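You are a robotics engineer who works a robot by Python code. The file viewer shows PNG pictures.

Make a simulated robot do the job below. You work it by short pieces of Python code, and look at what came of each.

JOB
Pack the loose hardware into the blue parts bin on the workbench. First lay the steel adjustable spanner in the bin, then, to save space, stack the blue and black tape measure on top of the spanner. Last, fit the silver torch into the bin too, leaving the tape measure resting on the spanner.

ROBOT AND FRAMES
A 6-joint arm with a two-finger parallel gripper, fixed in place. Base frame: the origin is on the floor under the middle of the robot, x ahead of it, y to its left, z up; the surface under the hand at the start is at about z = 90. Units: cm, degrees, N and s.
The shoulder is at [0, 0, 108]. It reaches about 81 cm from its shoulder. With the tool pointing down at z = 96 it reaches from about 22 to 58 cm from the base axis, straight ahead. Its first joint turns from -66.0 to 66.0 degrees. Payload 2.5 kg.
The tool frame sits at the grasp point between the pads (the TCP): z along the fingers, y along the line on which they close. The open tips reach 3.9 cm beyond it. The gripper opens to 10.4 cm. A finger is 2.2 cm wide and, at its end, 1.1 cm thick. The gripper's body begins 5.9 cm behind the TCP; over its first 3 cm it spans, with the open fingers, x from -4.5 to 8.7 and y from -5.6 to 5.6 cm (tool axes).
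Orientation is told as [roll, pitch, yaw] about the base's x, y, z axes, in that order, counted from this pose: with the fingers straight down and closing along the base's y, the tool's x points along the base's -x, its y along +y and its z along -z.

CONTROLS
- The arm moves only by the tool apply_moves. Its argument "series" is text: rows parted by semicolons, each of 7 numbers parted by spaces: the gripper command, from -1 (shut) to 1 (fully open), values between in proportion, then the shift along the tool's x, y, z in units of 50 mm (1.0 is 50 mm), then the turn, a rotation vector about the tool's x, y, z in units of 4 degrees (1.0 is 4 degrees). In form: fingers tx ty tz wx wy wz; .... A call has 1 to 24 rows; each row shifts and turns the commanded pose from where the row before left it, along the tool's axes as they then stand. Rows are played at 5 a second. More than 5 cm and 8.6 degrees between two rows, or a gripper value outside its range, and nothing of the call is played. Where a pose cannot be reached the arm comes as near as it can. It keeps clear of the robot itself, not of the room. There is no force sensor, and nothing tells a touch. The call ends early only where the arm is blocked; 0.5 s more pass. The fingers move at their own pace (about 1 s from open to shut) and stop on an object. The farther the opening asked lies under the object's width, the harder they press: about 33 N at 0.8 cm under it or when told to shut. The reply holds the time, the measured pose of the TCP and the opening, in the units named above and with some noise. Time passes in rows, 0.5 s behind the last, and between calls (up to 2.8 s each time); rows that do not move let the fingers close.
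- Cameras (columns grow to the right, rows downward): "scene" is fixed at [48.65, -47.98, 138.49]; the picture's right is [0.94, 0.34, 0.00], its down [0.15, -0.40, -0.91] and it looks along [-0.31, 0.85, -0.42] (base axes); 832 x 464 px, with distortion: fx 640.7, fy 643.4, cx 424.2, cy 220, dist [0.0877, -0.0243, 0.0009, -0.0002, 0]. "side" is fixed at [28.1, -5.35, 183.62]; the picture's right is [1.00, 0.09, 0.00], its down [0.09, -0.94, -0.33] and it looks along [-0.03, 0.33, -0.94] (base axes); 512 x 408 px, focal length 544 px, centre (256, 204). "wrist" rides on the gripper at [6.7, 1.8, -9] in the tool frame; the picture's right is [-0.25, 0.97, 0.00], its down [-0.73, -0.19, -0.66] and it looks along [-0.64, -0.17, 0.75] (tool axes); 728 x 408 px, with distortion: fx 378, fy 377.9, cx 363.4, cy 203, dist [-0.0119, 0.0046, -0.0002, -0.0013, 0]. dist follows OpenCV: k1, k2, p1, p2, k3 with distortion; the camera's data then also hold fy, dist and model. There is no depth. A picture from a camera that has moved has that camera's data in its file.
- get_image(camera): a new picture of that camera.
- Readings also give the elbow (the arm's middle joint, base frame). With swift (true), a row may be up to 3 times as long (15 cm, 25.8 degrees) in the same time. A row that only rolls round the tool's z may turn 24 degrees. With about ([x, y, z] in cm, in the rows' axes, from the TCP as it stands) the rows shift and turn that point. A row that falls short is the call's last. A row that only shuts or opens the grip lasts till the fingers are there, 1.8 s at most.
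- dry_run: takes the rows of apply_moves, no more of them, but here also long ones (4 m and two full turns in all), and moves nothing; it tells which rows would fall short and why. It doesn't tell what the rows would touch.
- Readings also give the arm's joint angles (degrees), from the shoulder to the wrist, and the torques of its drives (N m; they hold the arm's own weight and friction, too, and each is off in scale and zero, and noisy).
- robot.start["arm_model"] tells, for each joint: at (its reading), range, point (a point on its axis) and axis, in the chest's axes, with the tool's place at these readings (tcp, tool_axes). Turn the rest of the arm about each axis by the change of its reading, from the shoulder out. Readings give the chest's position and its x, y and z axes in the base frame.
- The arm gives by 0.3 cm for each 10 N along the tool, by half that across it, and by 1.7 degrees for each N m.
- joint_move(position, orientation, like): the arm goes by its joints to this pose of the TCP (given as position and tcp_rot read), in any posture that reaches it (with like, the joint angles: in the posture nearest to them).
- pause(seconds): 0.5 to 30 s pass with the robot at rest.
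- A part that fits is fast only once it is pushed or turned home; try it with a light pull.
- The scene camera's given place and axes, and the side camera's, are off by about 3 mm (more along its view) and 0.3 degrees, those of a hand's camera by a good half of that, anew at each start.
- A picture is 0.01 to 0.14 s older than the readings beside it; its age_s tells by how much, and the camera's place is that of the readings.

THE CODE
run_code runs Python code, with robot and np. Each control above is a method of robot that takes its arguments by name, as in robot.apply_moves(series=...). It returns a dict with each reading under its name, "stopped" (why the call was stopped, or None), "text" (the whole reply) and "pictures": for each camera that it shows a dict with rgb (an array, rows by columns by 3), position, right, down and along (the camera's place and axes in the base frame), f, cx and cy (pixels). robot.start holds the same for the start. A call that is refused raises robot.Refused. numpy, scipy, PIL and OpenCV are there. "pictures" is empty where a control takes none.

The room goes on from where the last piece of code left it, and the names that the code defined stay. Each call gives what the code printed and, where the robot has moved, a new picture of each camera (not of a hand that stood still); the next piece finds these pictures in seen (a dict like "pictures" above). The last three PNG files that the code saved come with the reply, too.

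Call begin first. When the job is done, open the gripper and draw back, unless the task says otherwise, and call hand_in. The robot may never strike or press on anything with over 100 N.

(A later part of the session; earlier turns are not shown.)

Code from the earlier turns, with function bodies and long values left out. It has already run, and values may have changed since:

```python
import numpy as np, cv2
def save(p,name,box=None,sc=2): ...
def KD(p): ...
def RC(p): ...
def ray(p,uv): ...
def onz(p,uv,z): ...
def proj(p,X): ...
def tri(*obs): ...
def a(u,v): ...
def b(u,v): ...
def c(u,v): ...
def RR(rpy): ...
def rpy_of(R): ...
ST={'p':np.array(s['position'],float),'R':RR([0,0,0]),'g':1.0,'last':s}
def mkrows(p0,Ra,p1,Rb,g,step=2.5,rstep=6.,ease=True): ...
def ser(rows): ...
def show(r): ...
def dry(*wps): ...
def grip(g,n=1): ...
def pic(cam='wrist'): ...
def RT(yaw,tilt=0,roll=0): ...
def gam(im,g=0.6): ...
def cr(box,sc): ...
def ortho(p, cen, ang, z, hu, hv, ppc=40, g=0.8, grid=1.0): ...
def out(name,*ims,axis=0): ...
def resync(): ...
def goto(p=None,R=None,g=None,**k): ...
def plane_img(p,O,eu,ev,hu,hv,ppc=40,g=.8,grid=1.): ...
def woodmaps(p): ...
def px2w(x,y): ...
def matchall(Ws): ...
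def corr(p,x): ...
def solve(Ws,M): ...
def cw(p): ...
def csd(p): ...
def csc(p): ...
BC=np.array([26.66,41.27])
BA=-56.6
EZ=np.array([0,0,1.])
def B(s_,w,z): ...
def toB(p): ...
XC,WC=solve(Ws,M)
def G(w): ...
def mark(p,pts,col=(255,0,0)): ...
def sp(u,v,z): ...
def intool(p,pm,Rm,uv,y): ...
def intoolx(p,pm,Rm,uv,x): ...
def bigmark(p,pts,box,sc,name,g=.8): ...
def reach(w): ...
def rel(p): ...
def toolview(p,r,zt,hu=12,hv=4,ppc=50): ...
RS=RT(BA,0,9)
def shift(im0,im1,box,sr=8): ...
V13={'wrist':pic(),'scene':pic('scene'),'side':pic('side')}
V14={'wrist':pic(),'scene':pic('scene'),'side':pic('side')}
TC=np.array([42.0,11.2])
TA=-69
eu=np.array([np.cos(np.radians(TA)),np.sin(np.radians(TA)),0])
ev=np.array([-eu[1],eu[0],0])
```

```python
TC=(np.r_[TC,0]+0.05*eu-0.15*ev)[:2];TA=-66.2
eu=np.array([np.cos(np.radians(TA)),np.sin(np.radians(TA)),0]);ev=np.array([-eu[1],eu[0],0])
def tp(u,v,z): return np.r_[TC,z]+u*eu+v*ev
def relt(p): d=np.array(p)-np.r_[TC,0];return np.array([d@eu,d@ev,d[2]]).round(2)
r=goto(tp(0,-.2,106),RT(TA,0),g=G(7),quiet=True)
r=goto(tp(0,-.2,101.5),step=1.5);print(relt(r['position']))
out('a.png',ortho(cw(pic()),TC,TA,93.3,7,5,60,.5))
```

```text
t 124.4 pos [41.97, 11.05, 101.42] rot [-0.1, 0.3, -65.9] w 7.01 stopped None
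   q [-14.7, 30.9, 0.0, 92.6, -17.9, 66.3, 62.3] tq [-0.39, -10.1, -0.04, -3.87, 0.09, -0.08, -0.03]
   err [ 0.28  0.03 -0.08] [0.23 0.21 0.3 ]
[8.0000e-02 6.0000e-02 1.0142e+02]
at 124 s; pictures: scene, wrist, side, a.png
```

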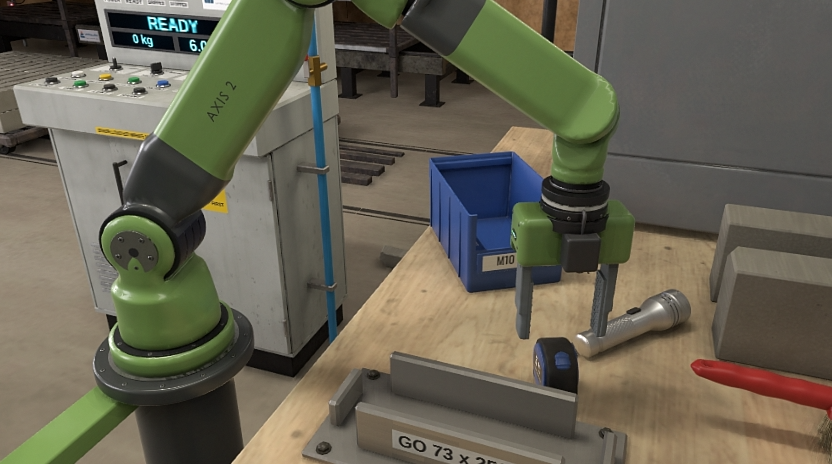

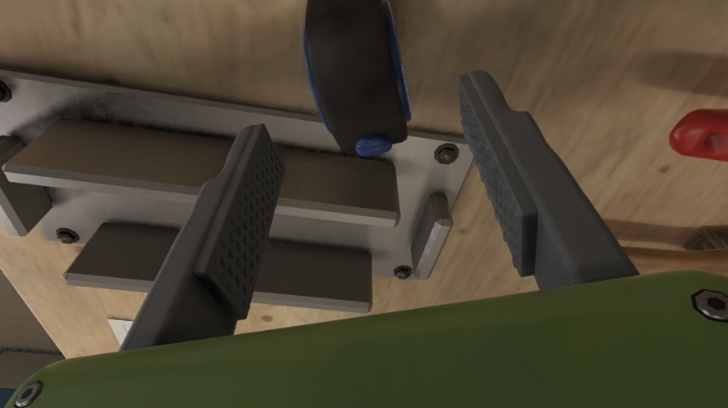

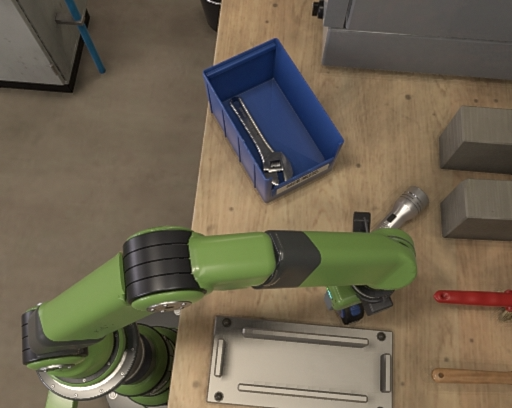

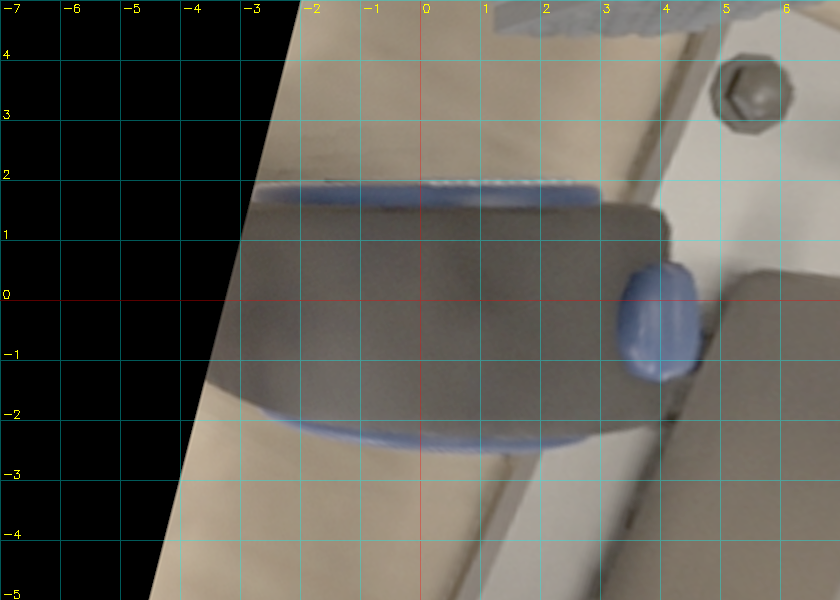

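```python
def settle(p,R=None,tol=.08,n=3,step=.6,mask=(1,1,1)):
    p=np.array(p,float);off=ST.get('off',np.zeros(3))*0
    r=goto(p,R,step=step,quiet=True)
    for i in range(n):
        e=(np.array(r['position'])-p)*np.array(mask)
        if np.abs(e).max()<tol: break
        r=goto(ST['p']-e*.8,R,step=step,quiet=True)
    show(r);return r
r=goto(tp(0,-.35,96.5),step=1,quiet=True)
r=settle(tp(0,-.2,95.6),tol=.12);print(relt(r['position']))
r=grip(G(4.8),2)
save(gam(pic()['rgb'],.6),'a.png',(200,0,560,330),3)
save(pic('scene'),'b.png',(490,260,640,420),6)
```

```text
t 128.4 pos [41.66, 11.04, 95.5] rot [-0.1, 0.3, -65.9] w 7.01 stopped None
   q [-14.7, 36.3, 0.0, 97.4, -14.0, 54.1, 66.0] tq [-0.21, -11.09, 0.07, -3.41, 0.07, -0.08, -0.01]
[-3.00e-02 -2.20e-01  9.55e+01]
t 129.4 pos [41.66, 11.04, 95.51] rot [0.0, 0.2, -66.0] w 4.79 stopped None
   q [-14.7, 36.3, 0.0, 97.4, -14.0, 54.1, 66.0] tq [-0.46, -10.57, 0.01, -3.66, 0.01, -0.01, -0.05]
at 129 s; pictures: scene, wrist, side, a.png, b.png
```

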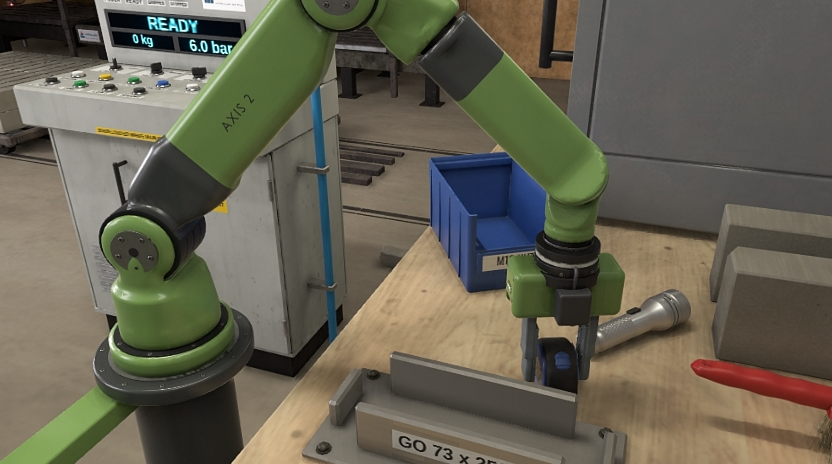

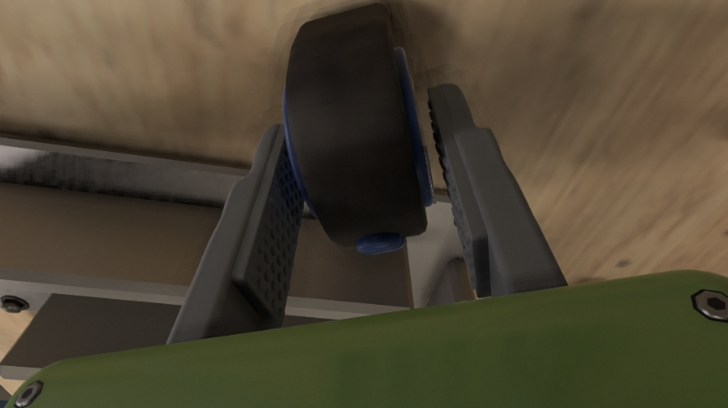

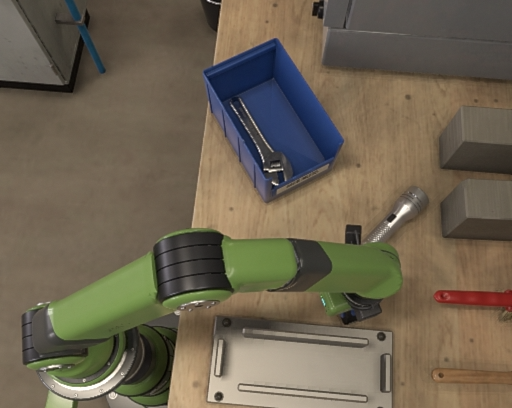

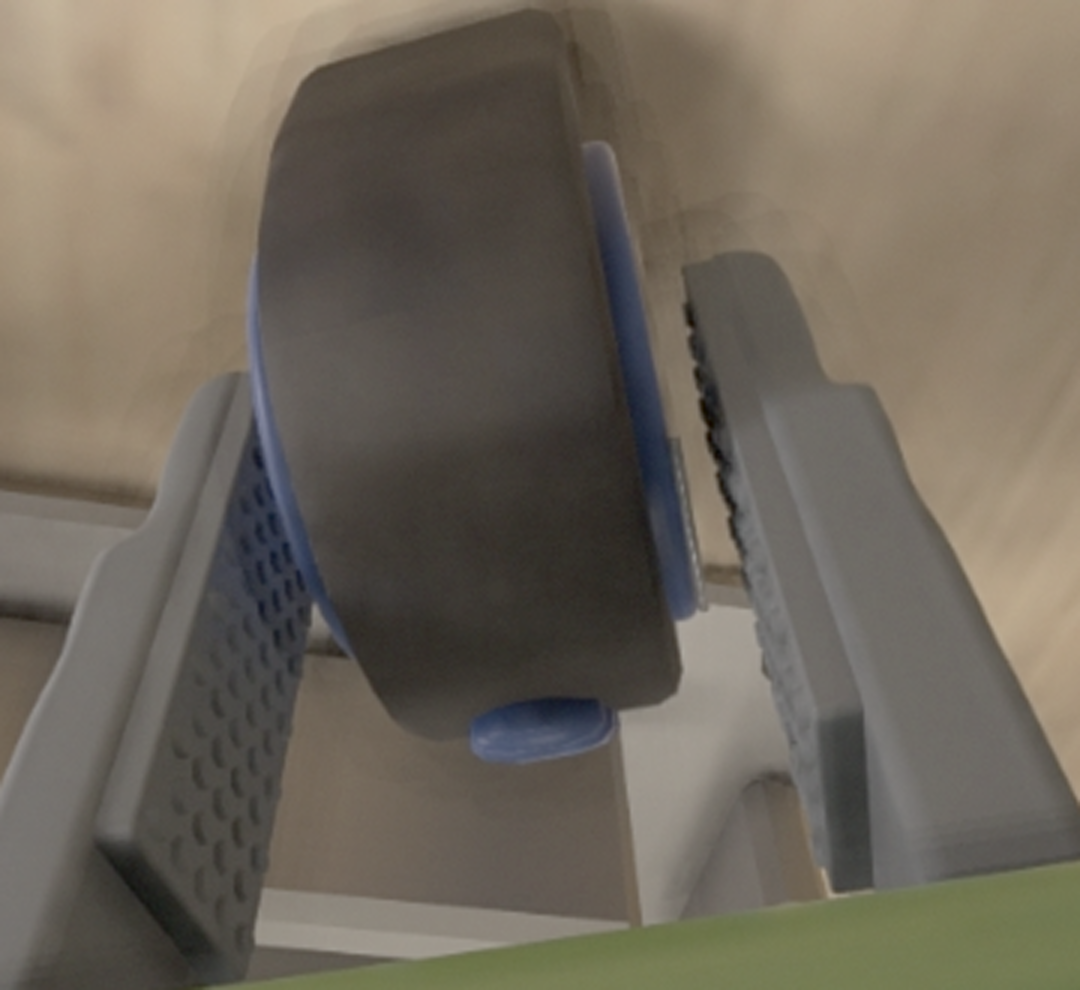

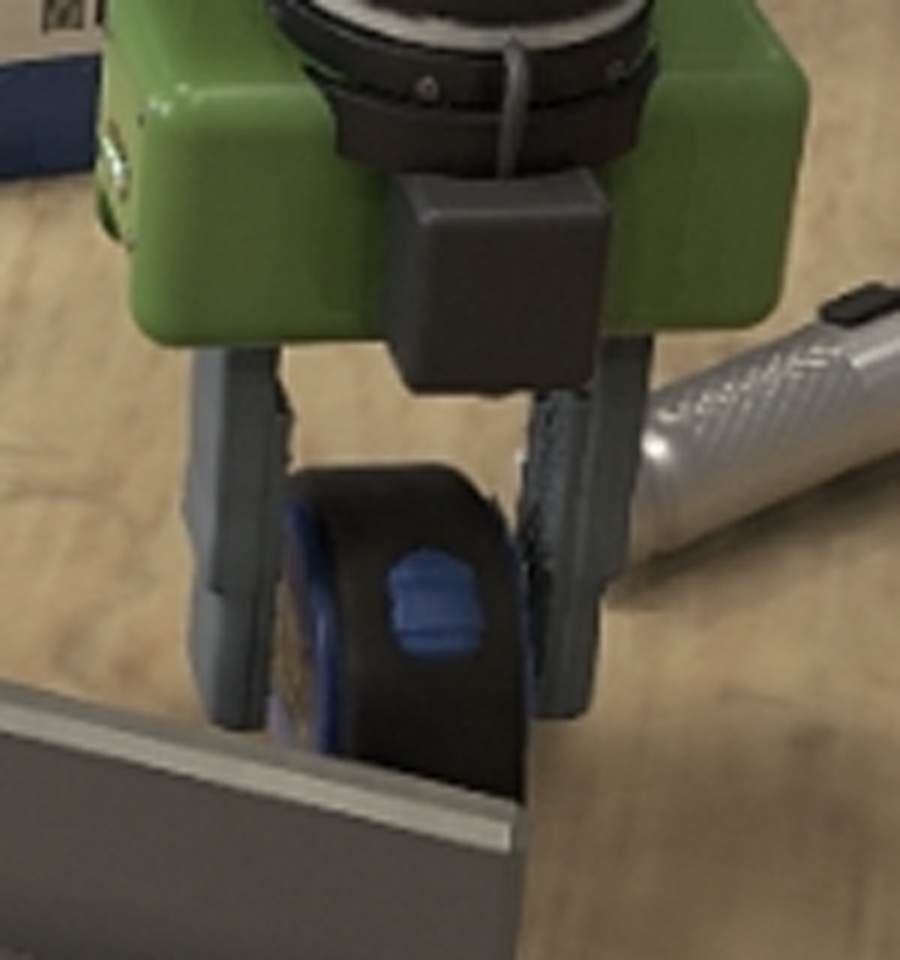

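```python
r=grip(G(4.1),2)
r=grip(G(3.0),3)
GT={'r':r,'w':cw(pic())};print(relt(r['position']))
r=goto(ST['p']+[0,0,4],step=.8)
GT['r1']=r;GT['w1']=cw(pic())
out('a.png',gam(GT['w']['rgb']),gam(GT['w1']['rgb']))
save(pic('scene'),'b.png',(490,240,640,400),6)
```

```text
t 130.2 pos [41.66, 11.04, 95.51] rot [0.0, 0.2, -66.0] w 4.06 stopped None
   q [-14.7, 36.3, 0.0, 97.4, -14.0, 54.1, 66.0] tq [-0.38, -10.57, 0.0, -3.56, 0.01, -0.02, -0.05]
t 131.2 pos [41.67, 11.04, 95.51] rot [0.1, 0.2, -66.0] w 3.17 stopped None
   q [-14.7, 36.2, 0.0, 97.4, -14.0, 53.9, 66.1] tq [-0.39, -10.62, 0.04, -3.49, -0.01, 0.03, -0.06]
[-3.000e-02 -2.100e-01  9.551e+01]
t 133.1 pos [41.76, 11.05, 99.45] rot [0.0, 0.2, -66.0] w 3.17 stopped None
   q [-14.7, 32.3, 0.0, 94.8, -16.4, 61.9, 63.7] tq [-0.37, -11.7, 0.05, -4.83, -0.02, 0.04, -0.08]
   err [ 0.24  0.16 -0.09] [0.18 0.08 0.2 ]
at 133 s; pictures: scene, wrist, side, a.png, b.png
```

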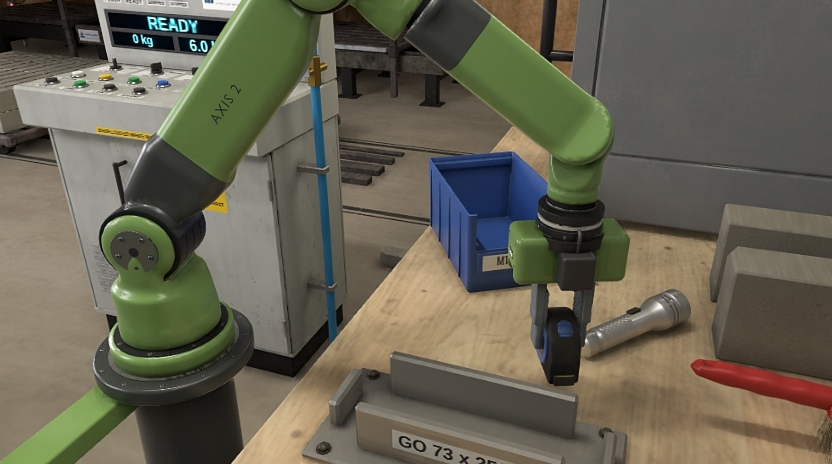

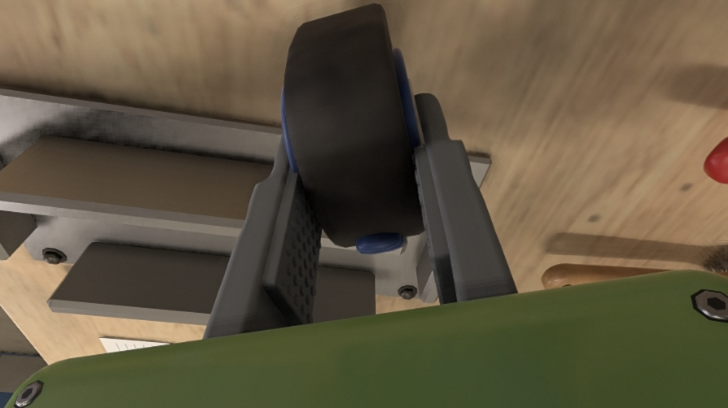

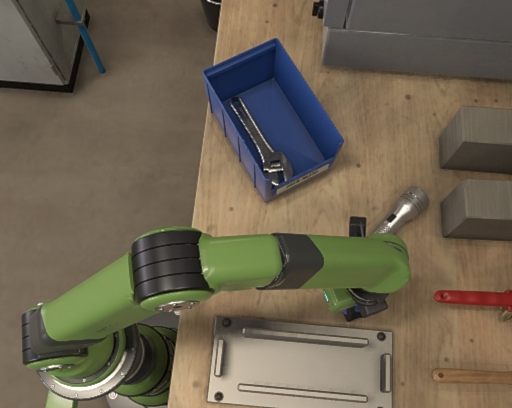

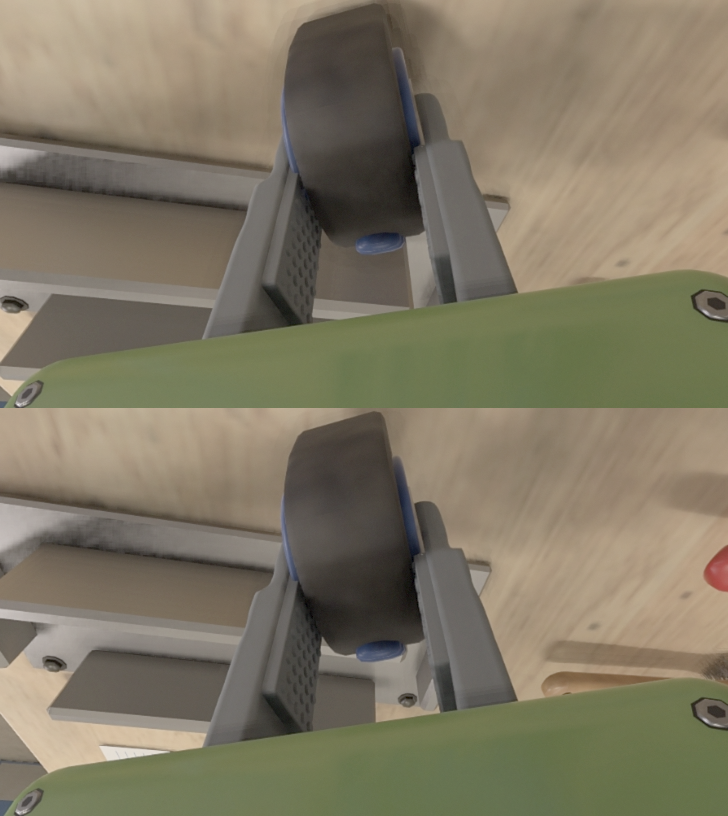

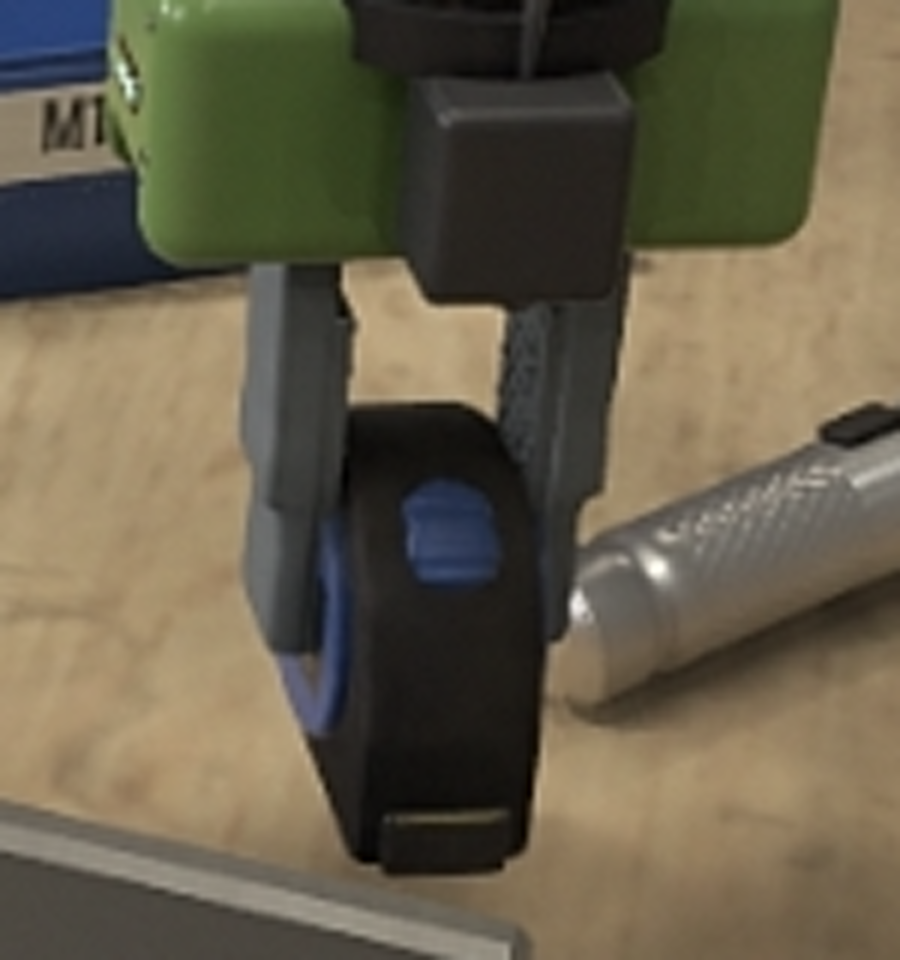

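```python
r=grip(G(2.3),3)
r=goto(ST['p']+[0,0,11],step=1.5,quiet=True)
r=goto([38,14,112],RT(10,0),step=1.5)
Rm=RR(r['tcp_rot']);pm=np.array(r['position'])
out('a.png',plane_img(csc(pic('scene')),pm-1.45*Rm[:,1]+2*Rm[:,2],-Rm[:,0],-Rm[:,2],6,6,80,.5))
```

```text
t 134.1 pos [41.77, 11.05, 99.48] rot [0.0, 0.2, -66.0] w 3.17 stopped None
   q [-14.7, 32.3, 0.0, 94.8, -16.5, 62.0, 63.7] tq [-0.42, -11.44, 0.02, -4.54, 0.01, -0.02, -0.05]
t 140.2 pos [38.18, 14.1, 111.82] rot [0.2, -0.1, 10.1] w 3.17 stopped None
   q [-20.2, 20.4, 0.0, 86.4, -25.1, 86.8, -15.3] tq [-0.56, -9.7, 0.04, -5.55, -0.07, 0.11, -0.1]
   err [ 0.18  0.1  -0.18] [ 0.21 -0.06  0.1 ]
at 140 s; pictures: scene, wrist, side, a.png
```

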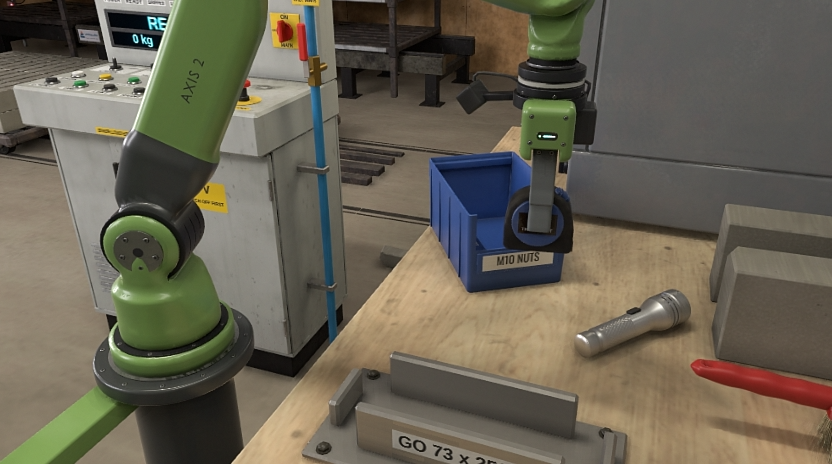

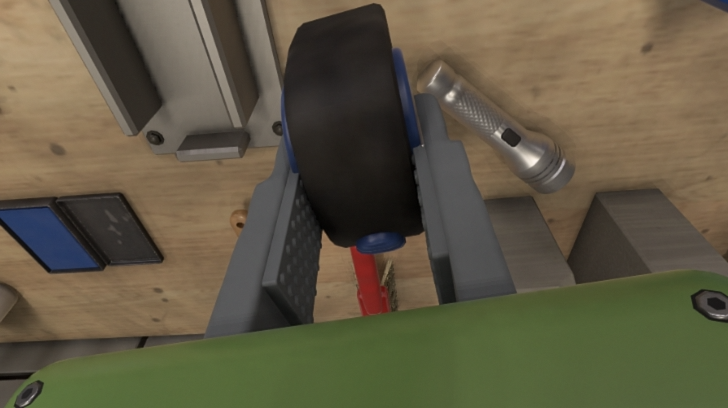

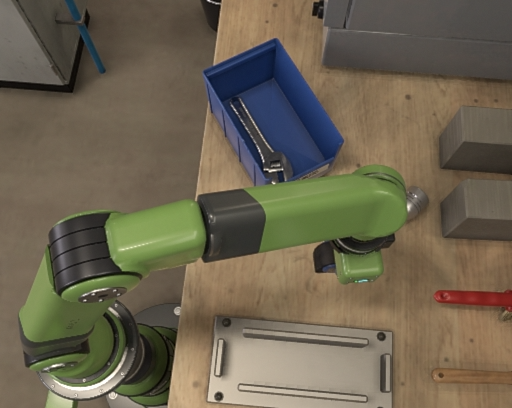

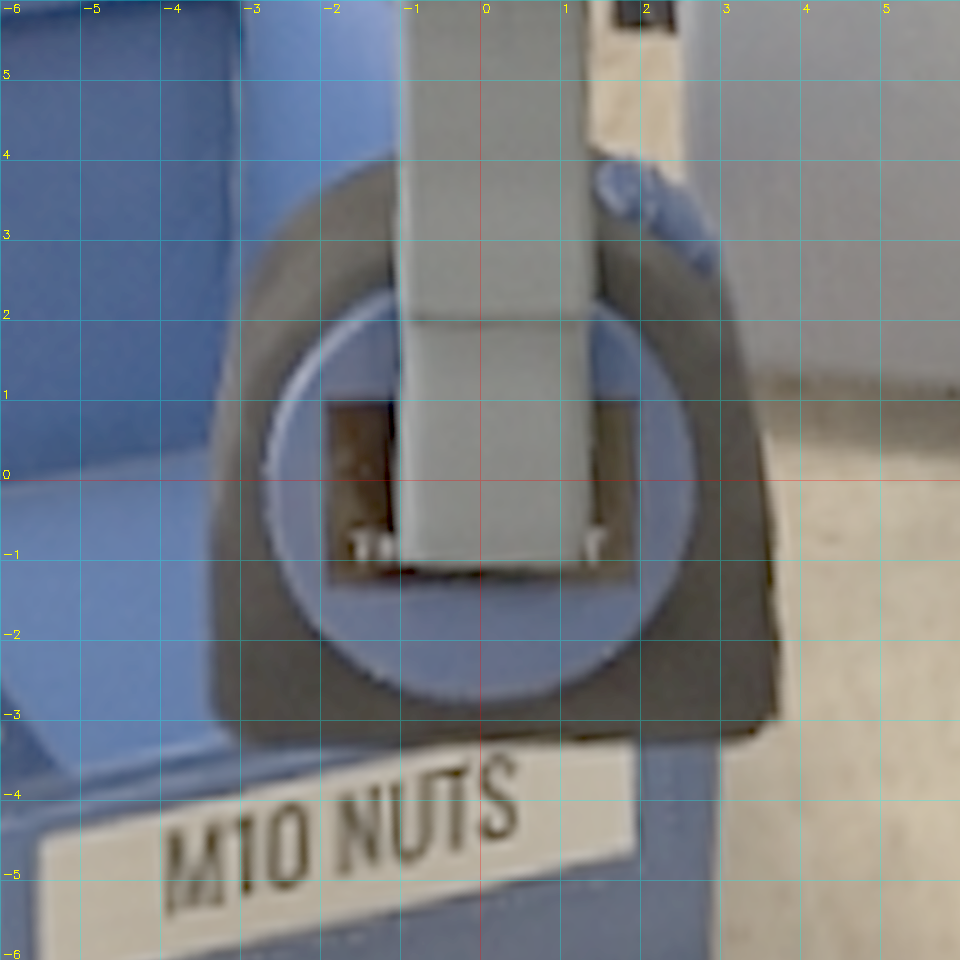

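```python
RTp=RT(BA,-1.7,0)
r=goto([36,22,112],RT(BA,0),step=1.5,quiet=True)
r=goto(B(6.2,-2.0,112),RTp,step=1.5,quiet=True)
r=goto(B(6.2,-2.0,104),RTp,step=1.2);print(toB(r['position']))
r=goto(B(6.2,-2.05,99.2),RTp,step=.8);print(toB(r['position']))
save(gam(pic('scene')['rgb'],.7),'a.png',(410,90,600,300),5)
save(gam(pic('side')['rgb'],.7),'b.png',(190,20,360,210),5)
```

```text
t 149.0 pos [28.56, 35.17, 103.91] rot [0.0, -1.6, -56.3] w 3.17 stopped None
   q [-51.7, 32.7, 0.0, 83.7, -23.1, 75.7, 87.5] tq [-0.31, -12.34, 0.05, -4.72, 0.0, -0.11, -0.05]
   err [ 0.16  0.18 -0.09] [0.08 0.06 0.3 ]
[  6.14  -1.77 103.91]
t 151.3 pos [28.6, 35.14, 99.06] rot [0.0, -1.8, -56.3] w 3.17 stopped None
   q [-51.6, 36.1, 0.0, 88.5, -19.9, 65.6, 91.1] tq [-0.38, -11.67, 0.1, -4.37, 0.04, -0.11, -0.01]
   err [ 0.24  0.17 -0.14] [-0.08 -0.06  0.3 ]
[ 6.19 -1.75 99.06]
at 151 s; pictures: scene, wrist, side, a.png, b.png
```

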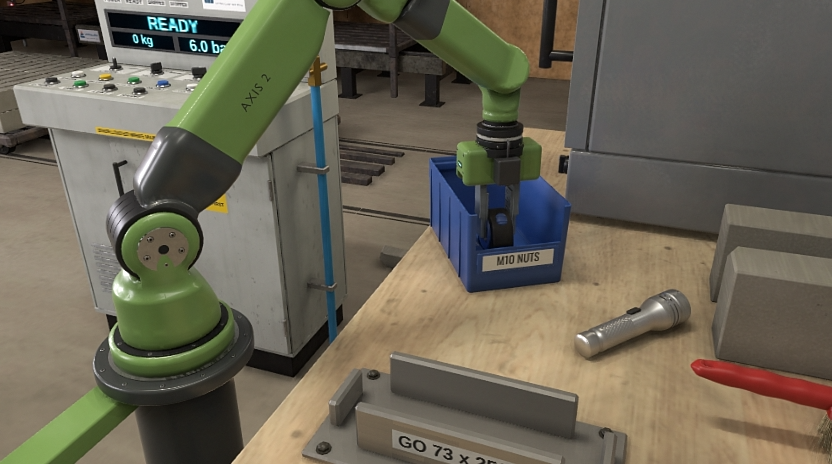

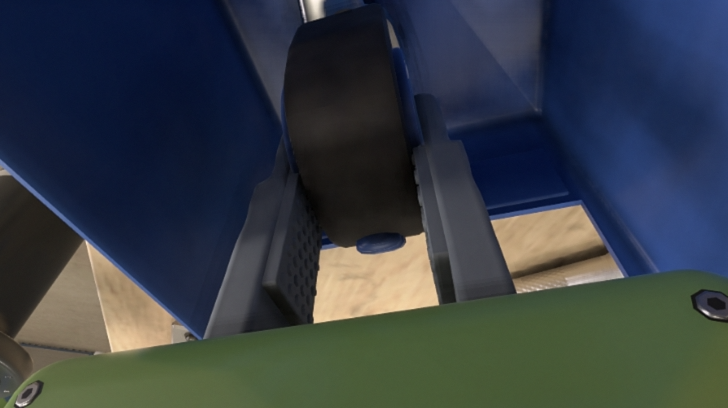

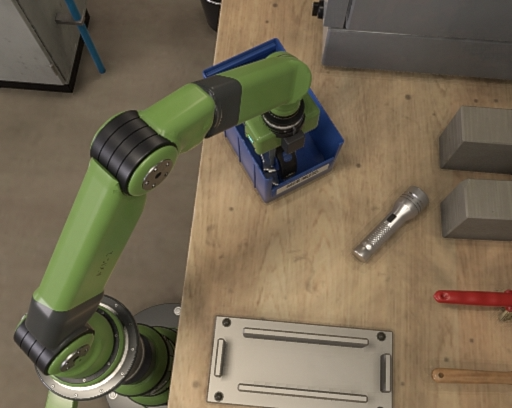

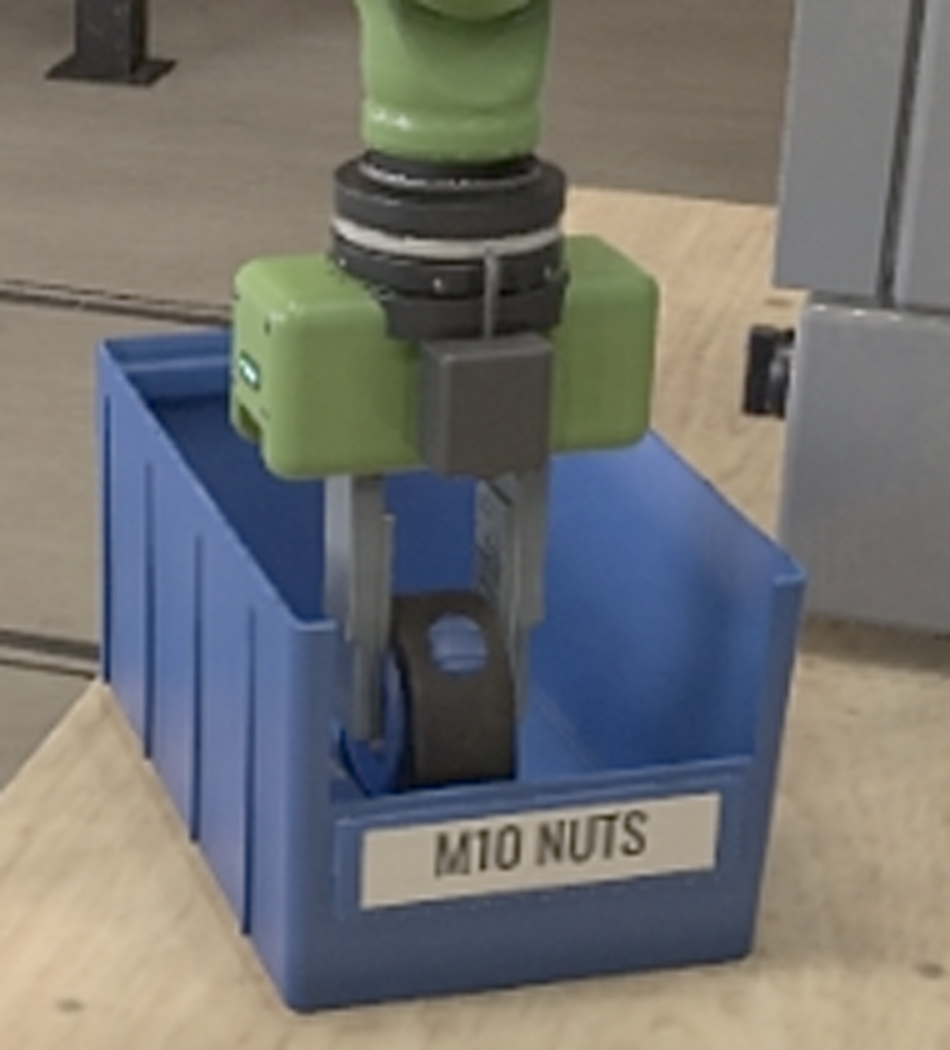

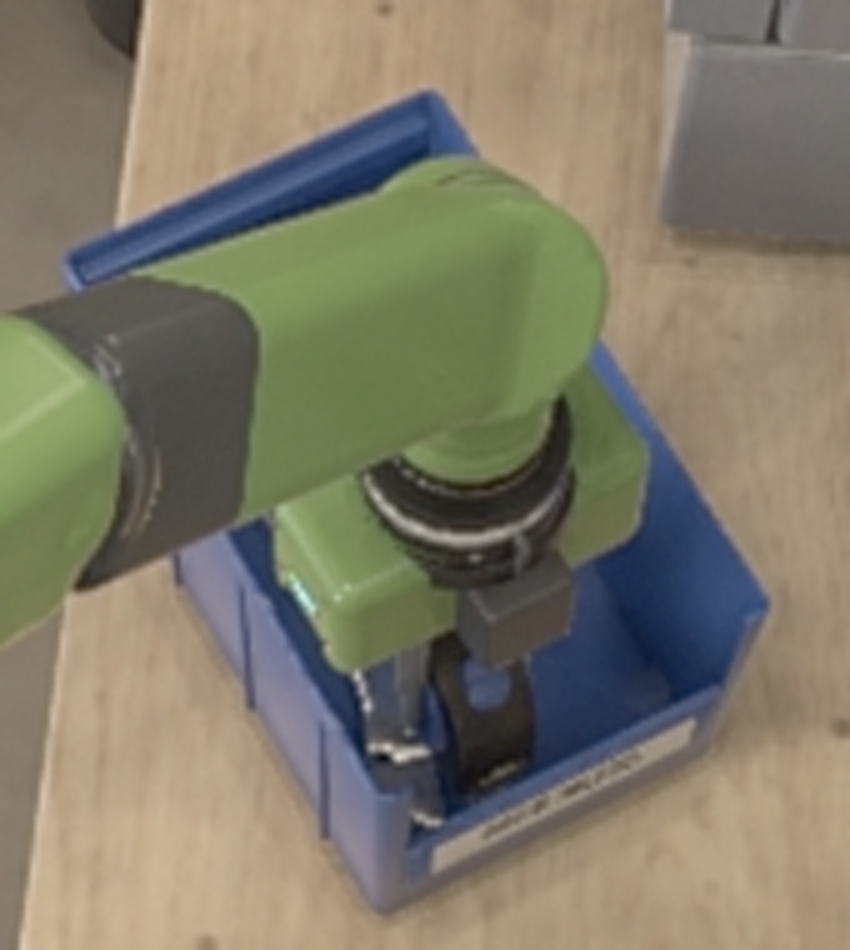

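```python
def tq(n=4):
    a_=[robot.get_image(camera='wrist') for i in range(1)]
    rs=[robot.pause(seconds=.5) for i in range(n)]
    return np.mean([x['joint torques'] for x in rs],0).round(2),np.mean([x['position'] for x in rs],0),a_[0]['pictures']['wrist']['rgb']
r=goto(B(6.25,-2.2,98.0),RTp,step=.5,quiet=True)
t0,p0,ref=tq();print(98.0,toB(p0),t0)
for z in (97.7,97.5,97.35,97.2,97.05):
    r=goto(B(6.25,-2.2,z),RTp,step=.3,quiet=True)
    t,p_,im=tq();print(z,toB(p_),t,shift(ref,im,(350,225,410,260)))
    if t[1]-t0[1]>1.3: break
```

```text
98.0 [ 6.17 -1.98 97.83] [ -0.39 -12.25   0.05  -4.56  -0.04  -0.02  -0.05]
97.7 [ 6.23 -1.88 97.7 ] [ -0.44 -12.27   0.04  -4.56  -0.03  -0.02  -0.05] (-0.52, 4.96, 0.71)
97.5 [ 6.16 -1.87 97.37] [-5.000e-01 -1.159e+01  5.000e-02 -4.190e+00 -2.000e-02 -1.000e-02
 -6.000e-02] (0.9, -0.86, 0.62)
97.35 [ 6.16 -1.86 97.36] [-0.61 -9.92  0.02 -3.4   0.02 -0.08 -0.04] (1.06, -0.78, 0.63)
at 162 s; pictures: scene, wrist, side
```

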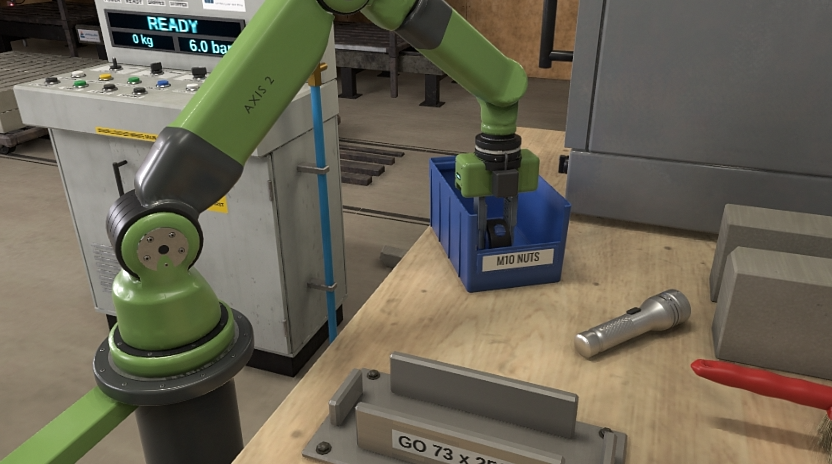

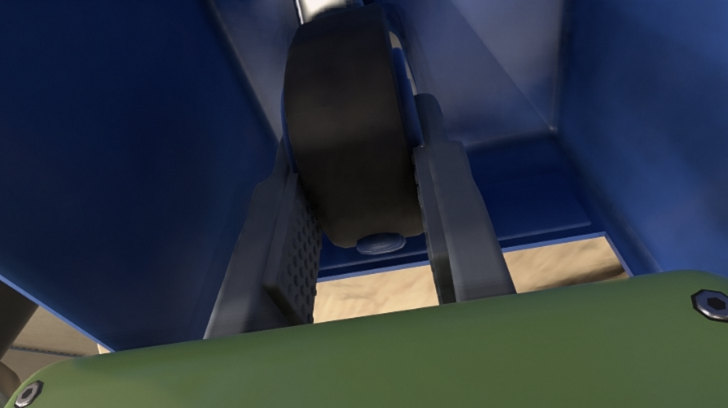

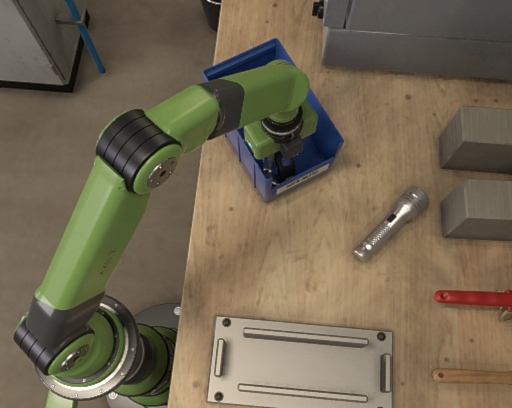

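```python
r=goto(ST['p']+[0,0,.08],step=.3,quiet=True)
ref=pic()['rgb']
r=grip(G(3.0),2)
r=grip(G(3.6),2)
r=grip(G(4.6),2)
r=grip(G(5.6),3)
im=pic()['rgb']
out('a.png',gam(ref,.6),gam(im,.6))
save(gam(pic('scene')['rgb'],.7),'b.png',(410,90,600,300),5)
```

```text
t 163.5 pos [28.5, 35.11, 97.36] rot [0.1, -1.5, -56.4] w 3.17 stopped None
   q [-51.6, 37.4, 0.0, 90.2, -18.5, 61.7, 92.4] tq [-0.51, -10.9, 0.0, -3.81, 0.02, -0.01, -0.06]
t 164.4 pos [28.45, 35.01, 97.27] rot [0.1, -1.5, -56.4] w 3.53 stopped None
   q [-51.6, 37.5, 0.0, 90.3, -18.4, 61.5, 92.4] tq [-0.44, -11.01, 0.04, -3.89, -0.02, -0.01, -0.06]
t 165.2 pos [28.45, 35.01, 97.28] rot [0.1, -1.5, -56.4] w 4.56 stopped None
   q [-51.6, 37.5, 0.0, 90.3, -18.4, 61.5, 92.5] tq [-0.37, -11.04, 0.01, -3.96, -0.02, -0.03, -0.05]
t 166.4 pos [28.45, 35.01, 97.28] rot [0.1, -1.5, -56.4] w 5.57 stopped None
   q [-51.6, 37.5, 0.0, 90.3, -18.4, 61.5, 92.5] tq [-0.35, -10.99, 0.12, -3.82, -0.02, -0.03, -0.04]
at 166 s; pictures: scene, wrist, side, a.png, b.png
```

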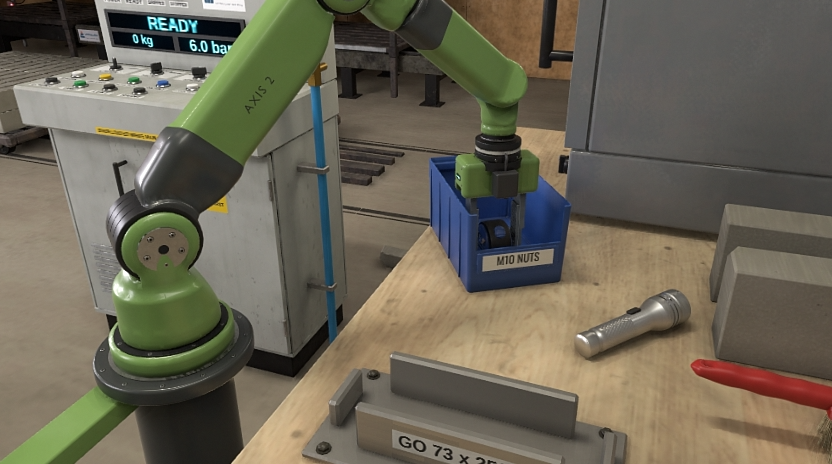

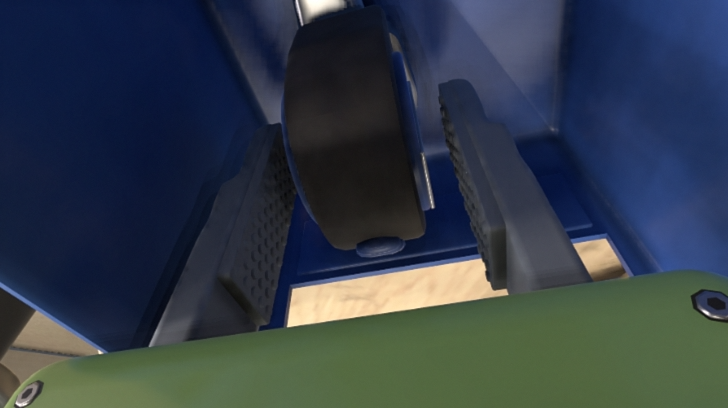

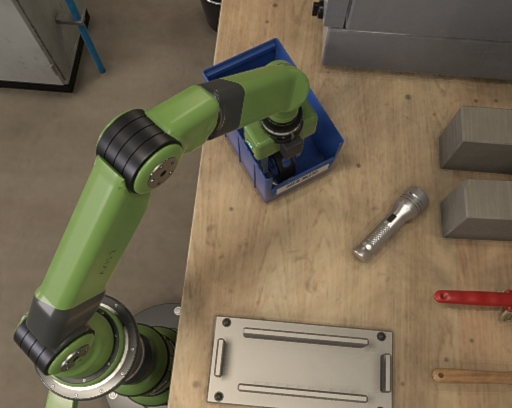

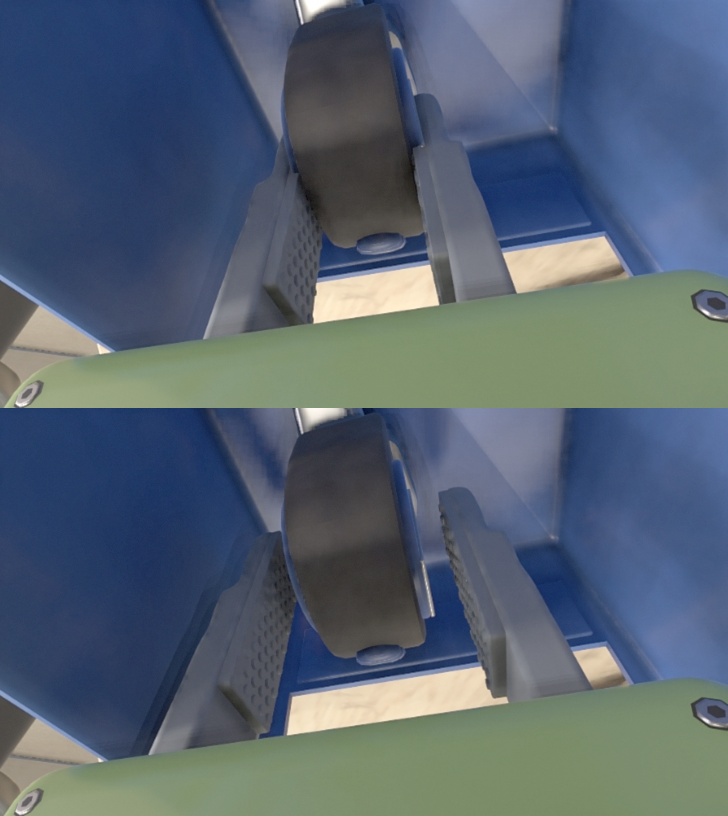

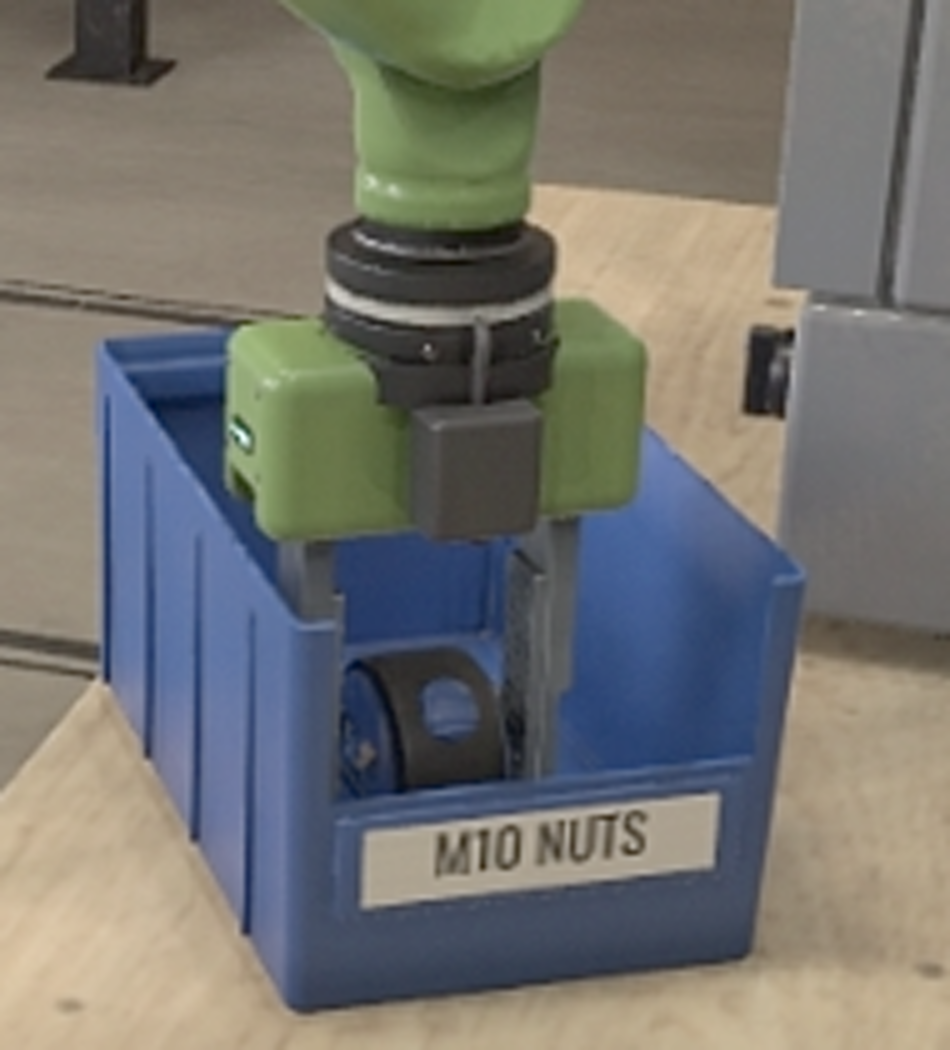

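```python
r=goto(ST['p']+[0,0,12],step=1.2,quiet=True)
r=goto(B(2,0.5,112),RT(BA,32),g=1.0)
V15={'wrist':pic(),'scene':pic('scene'),'side':pic('side')}
out('a.png',ortho(cw(V15['wrist']),BC,BA,91.6,13,8,50,.6),ortho(cw(V15['wrist']),BC,BA,95.1,13,8,50,.6))
```

```text
t 171.4 pos [28.05, 39.97, 112.03] rot [0.4, 31.9, -56.1] w 10.39 stopped None
   q [-42.0, 31.0, 0.0, 75.9, 9.2, 84.2, 63.3] tq [-0.02, -11.22, 0.1, -4.3, 0.71, 0.12, -0.09]
   err [-0.13  0.09  0.03] [ 0.1  -0.34  0.29]
at 171 s; pictures: scene, wrist, side, a.png
```

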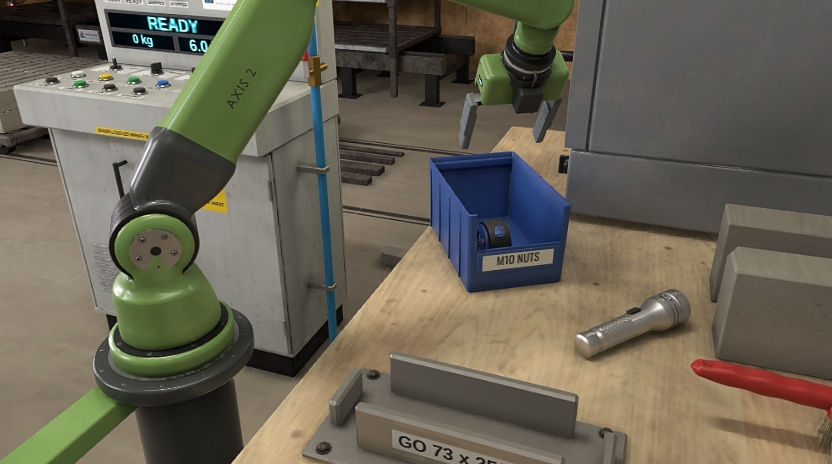

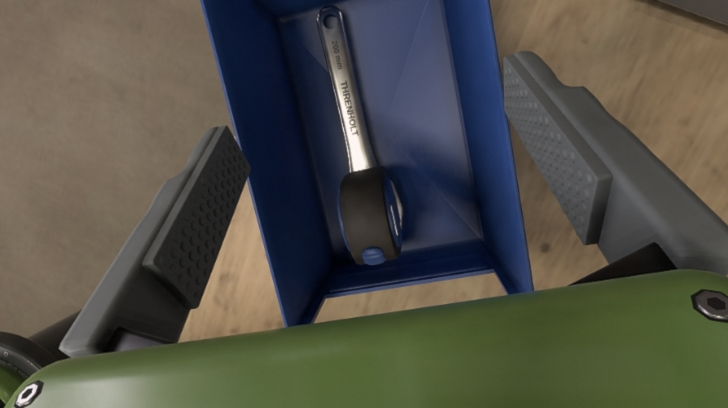

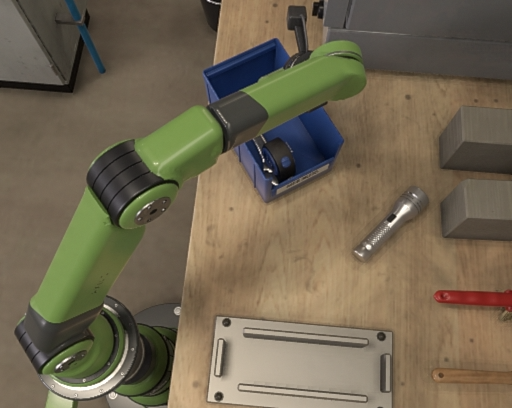

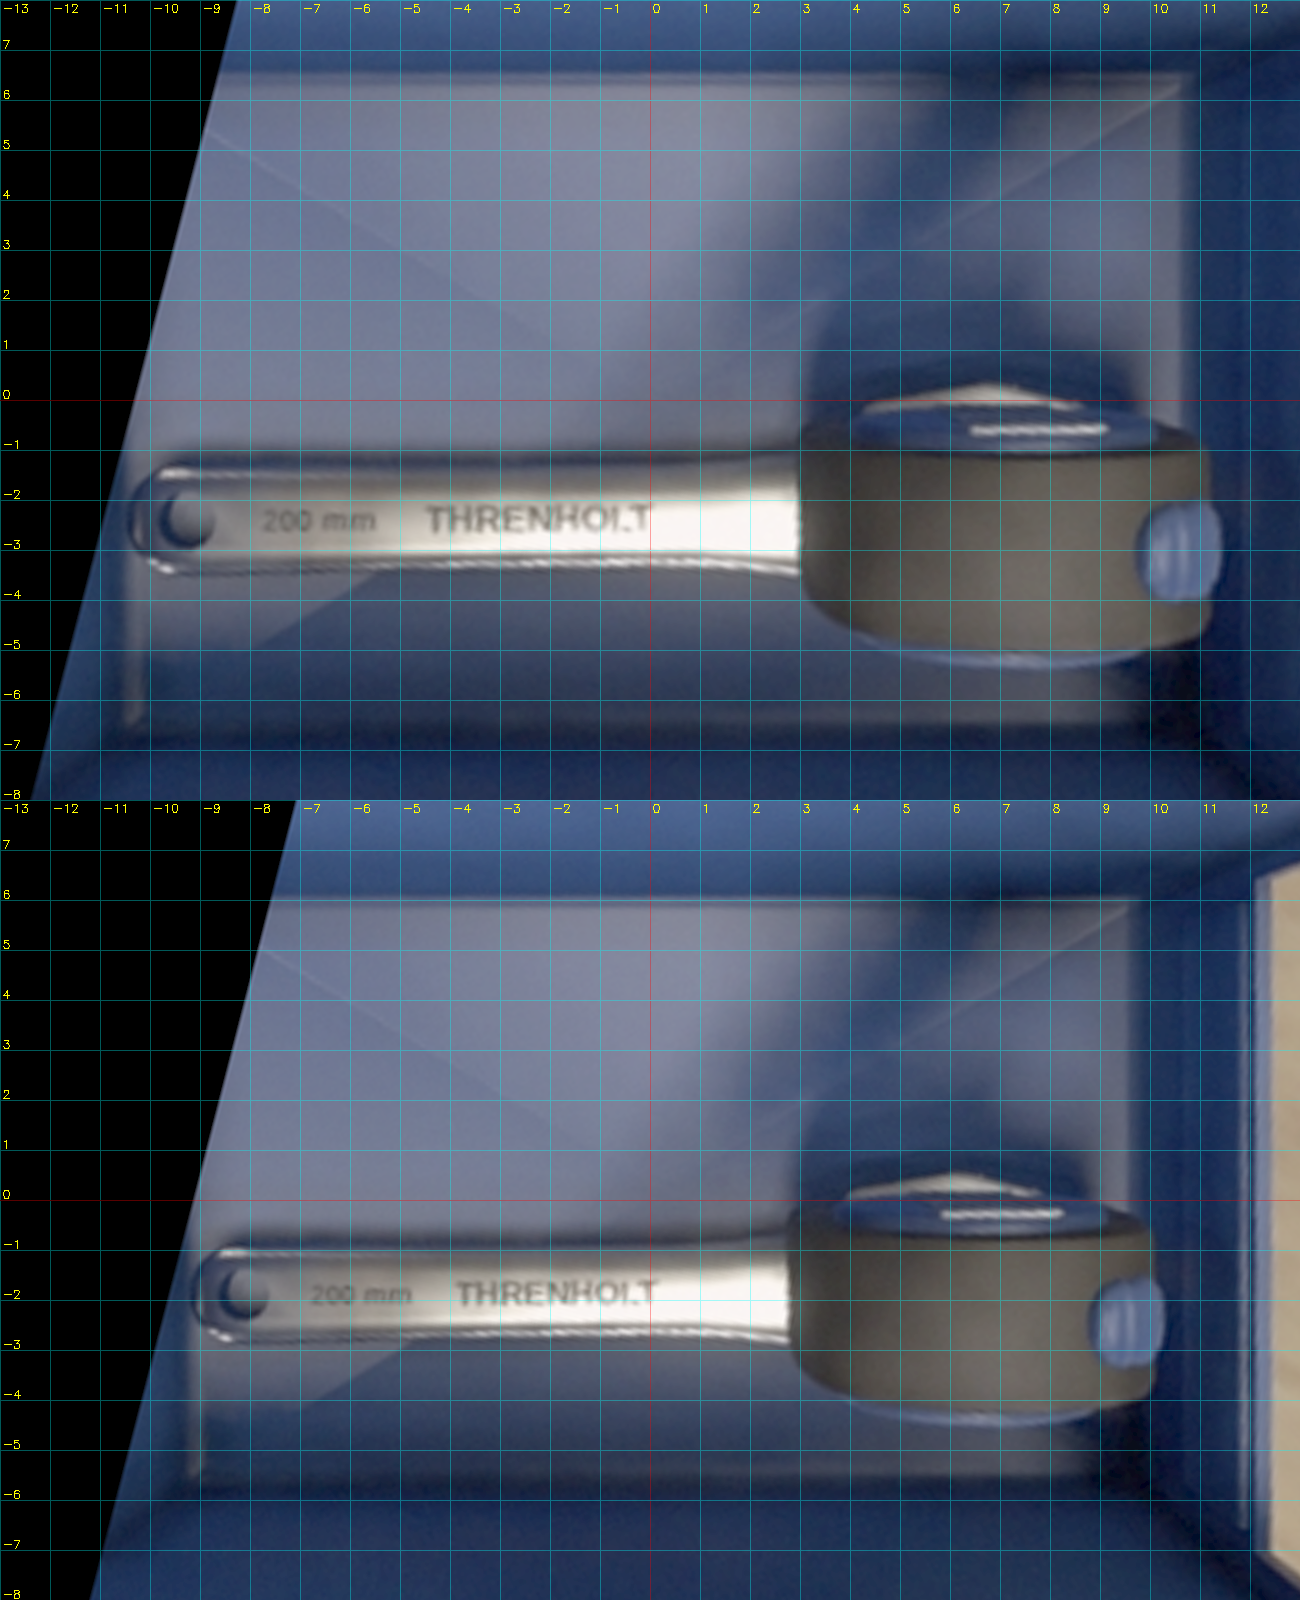

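```python
r=goto([40,28,112],RT(BA,32),quiet=True)
r=goto([46,24.5,110],RT(-75,32))
V16={'wrist':pic(),'scene':pic('scene'),'side':pic('side')}
out('a.png',*[ortho(p,(48.6,24.9),50,92.0,10.5,3.6,55) for p in (cw(V16['wrist']),WC['V7'],csd(V15['side']),WC['SD'])])
```

```text
t 175.5 pos [46.08, 24.73, 109.83] rot [0.2, 32.2, -74.9] w 10.39 stopped None
   q [-15.8, 41.8, 0.0, 61.0, 4.6, 94.2, 55.3] tq [-0.45, -11.99, 0.05, -4.75, 0.57, 0.34, -0.06]
   err [ 0.08  0.23 -0.17] [ 0.24 -0.11 -0.01]
at 176 s; pictures: scene, wrist, side, a.png
```

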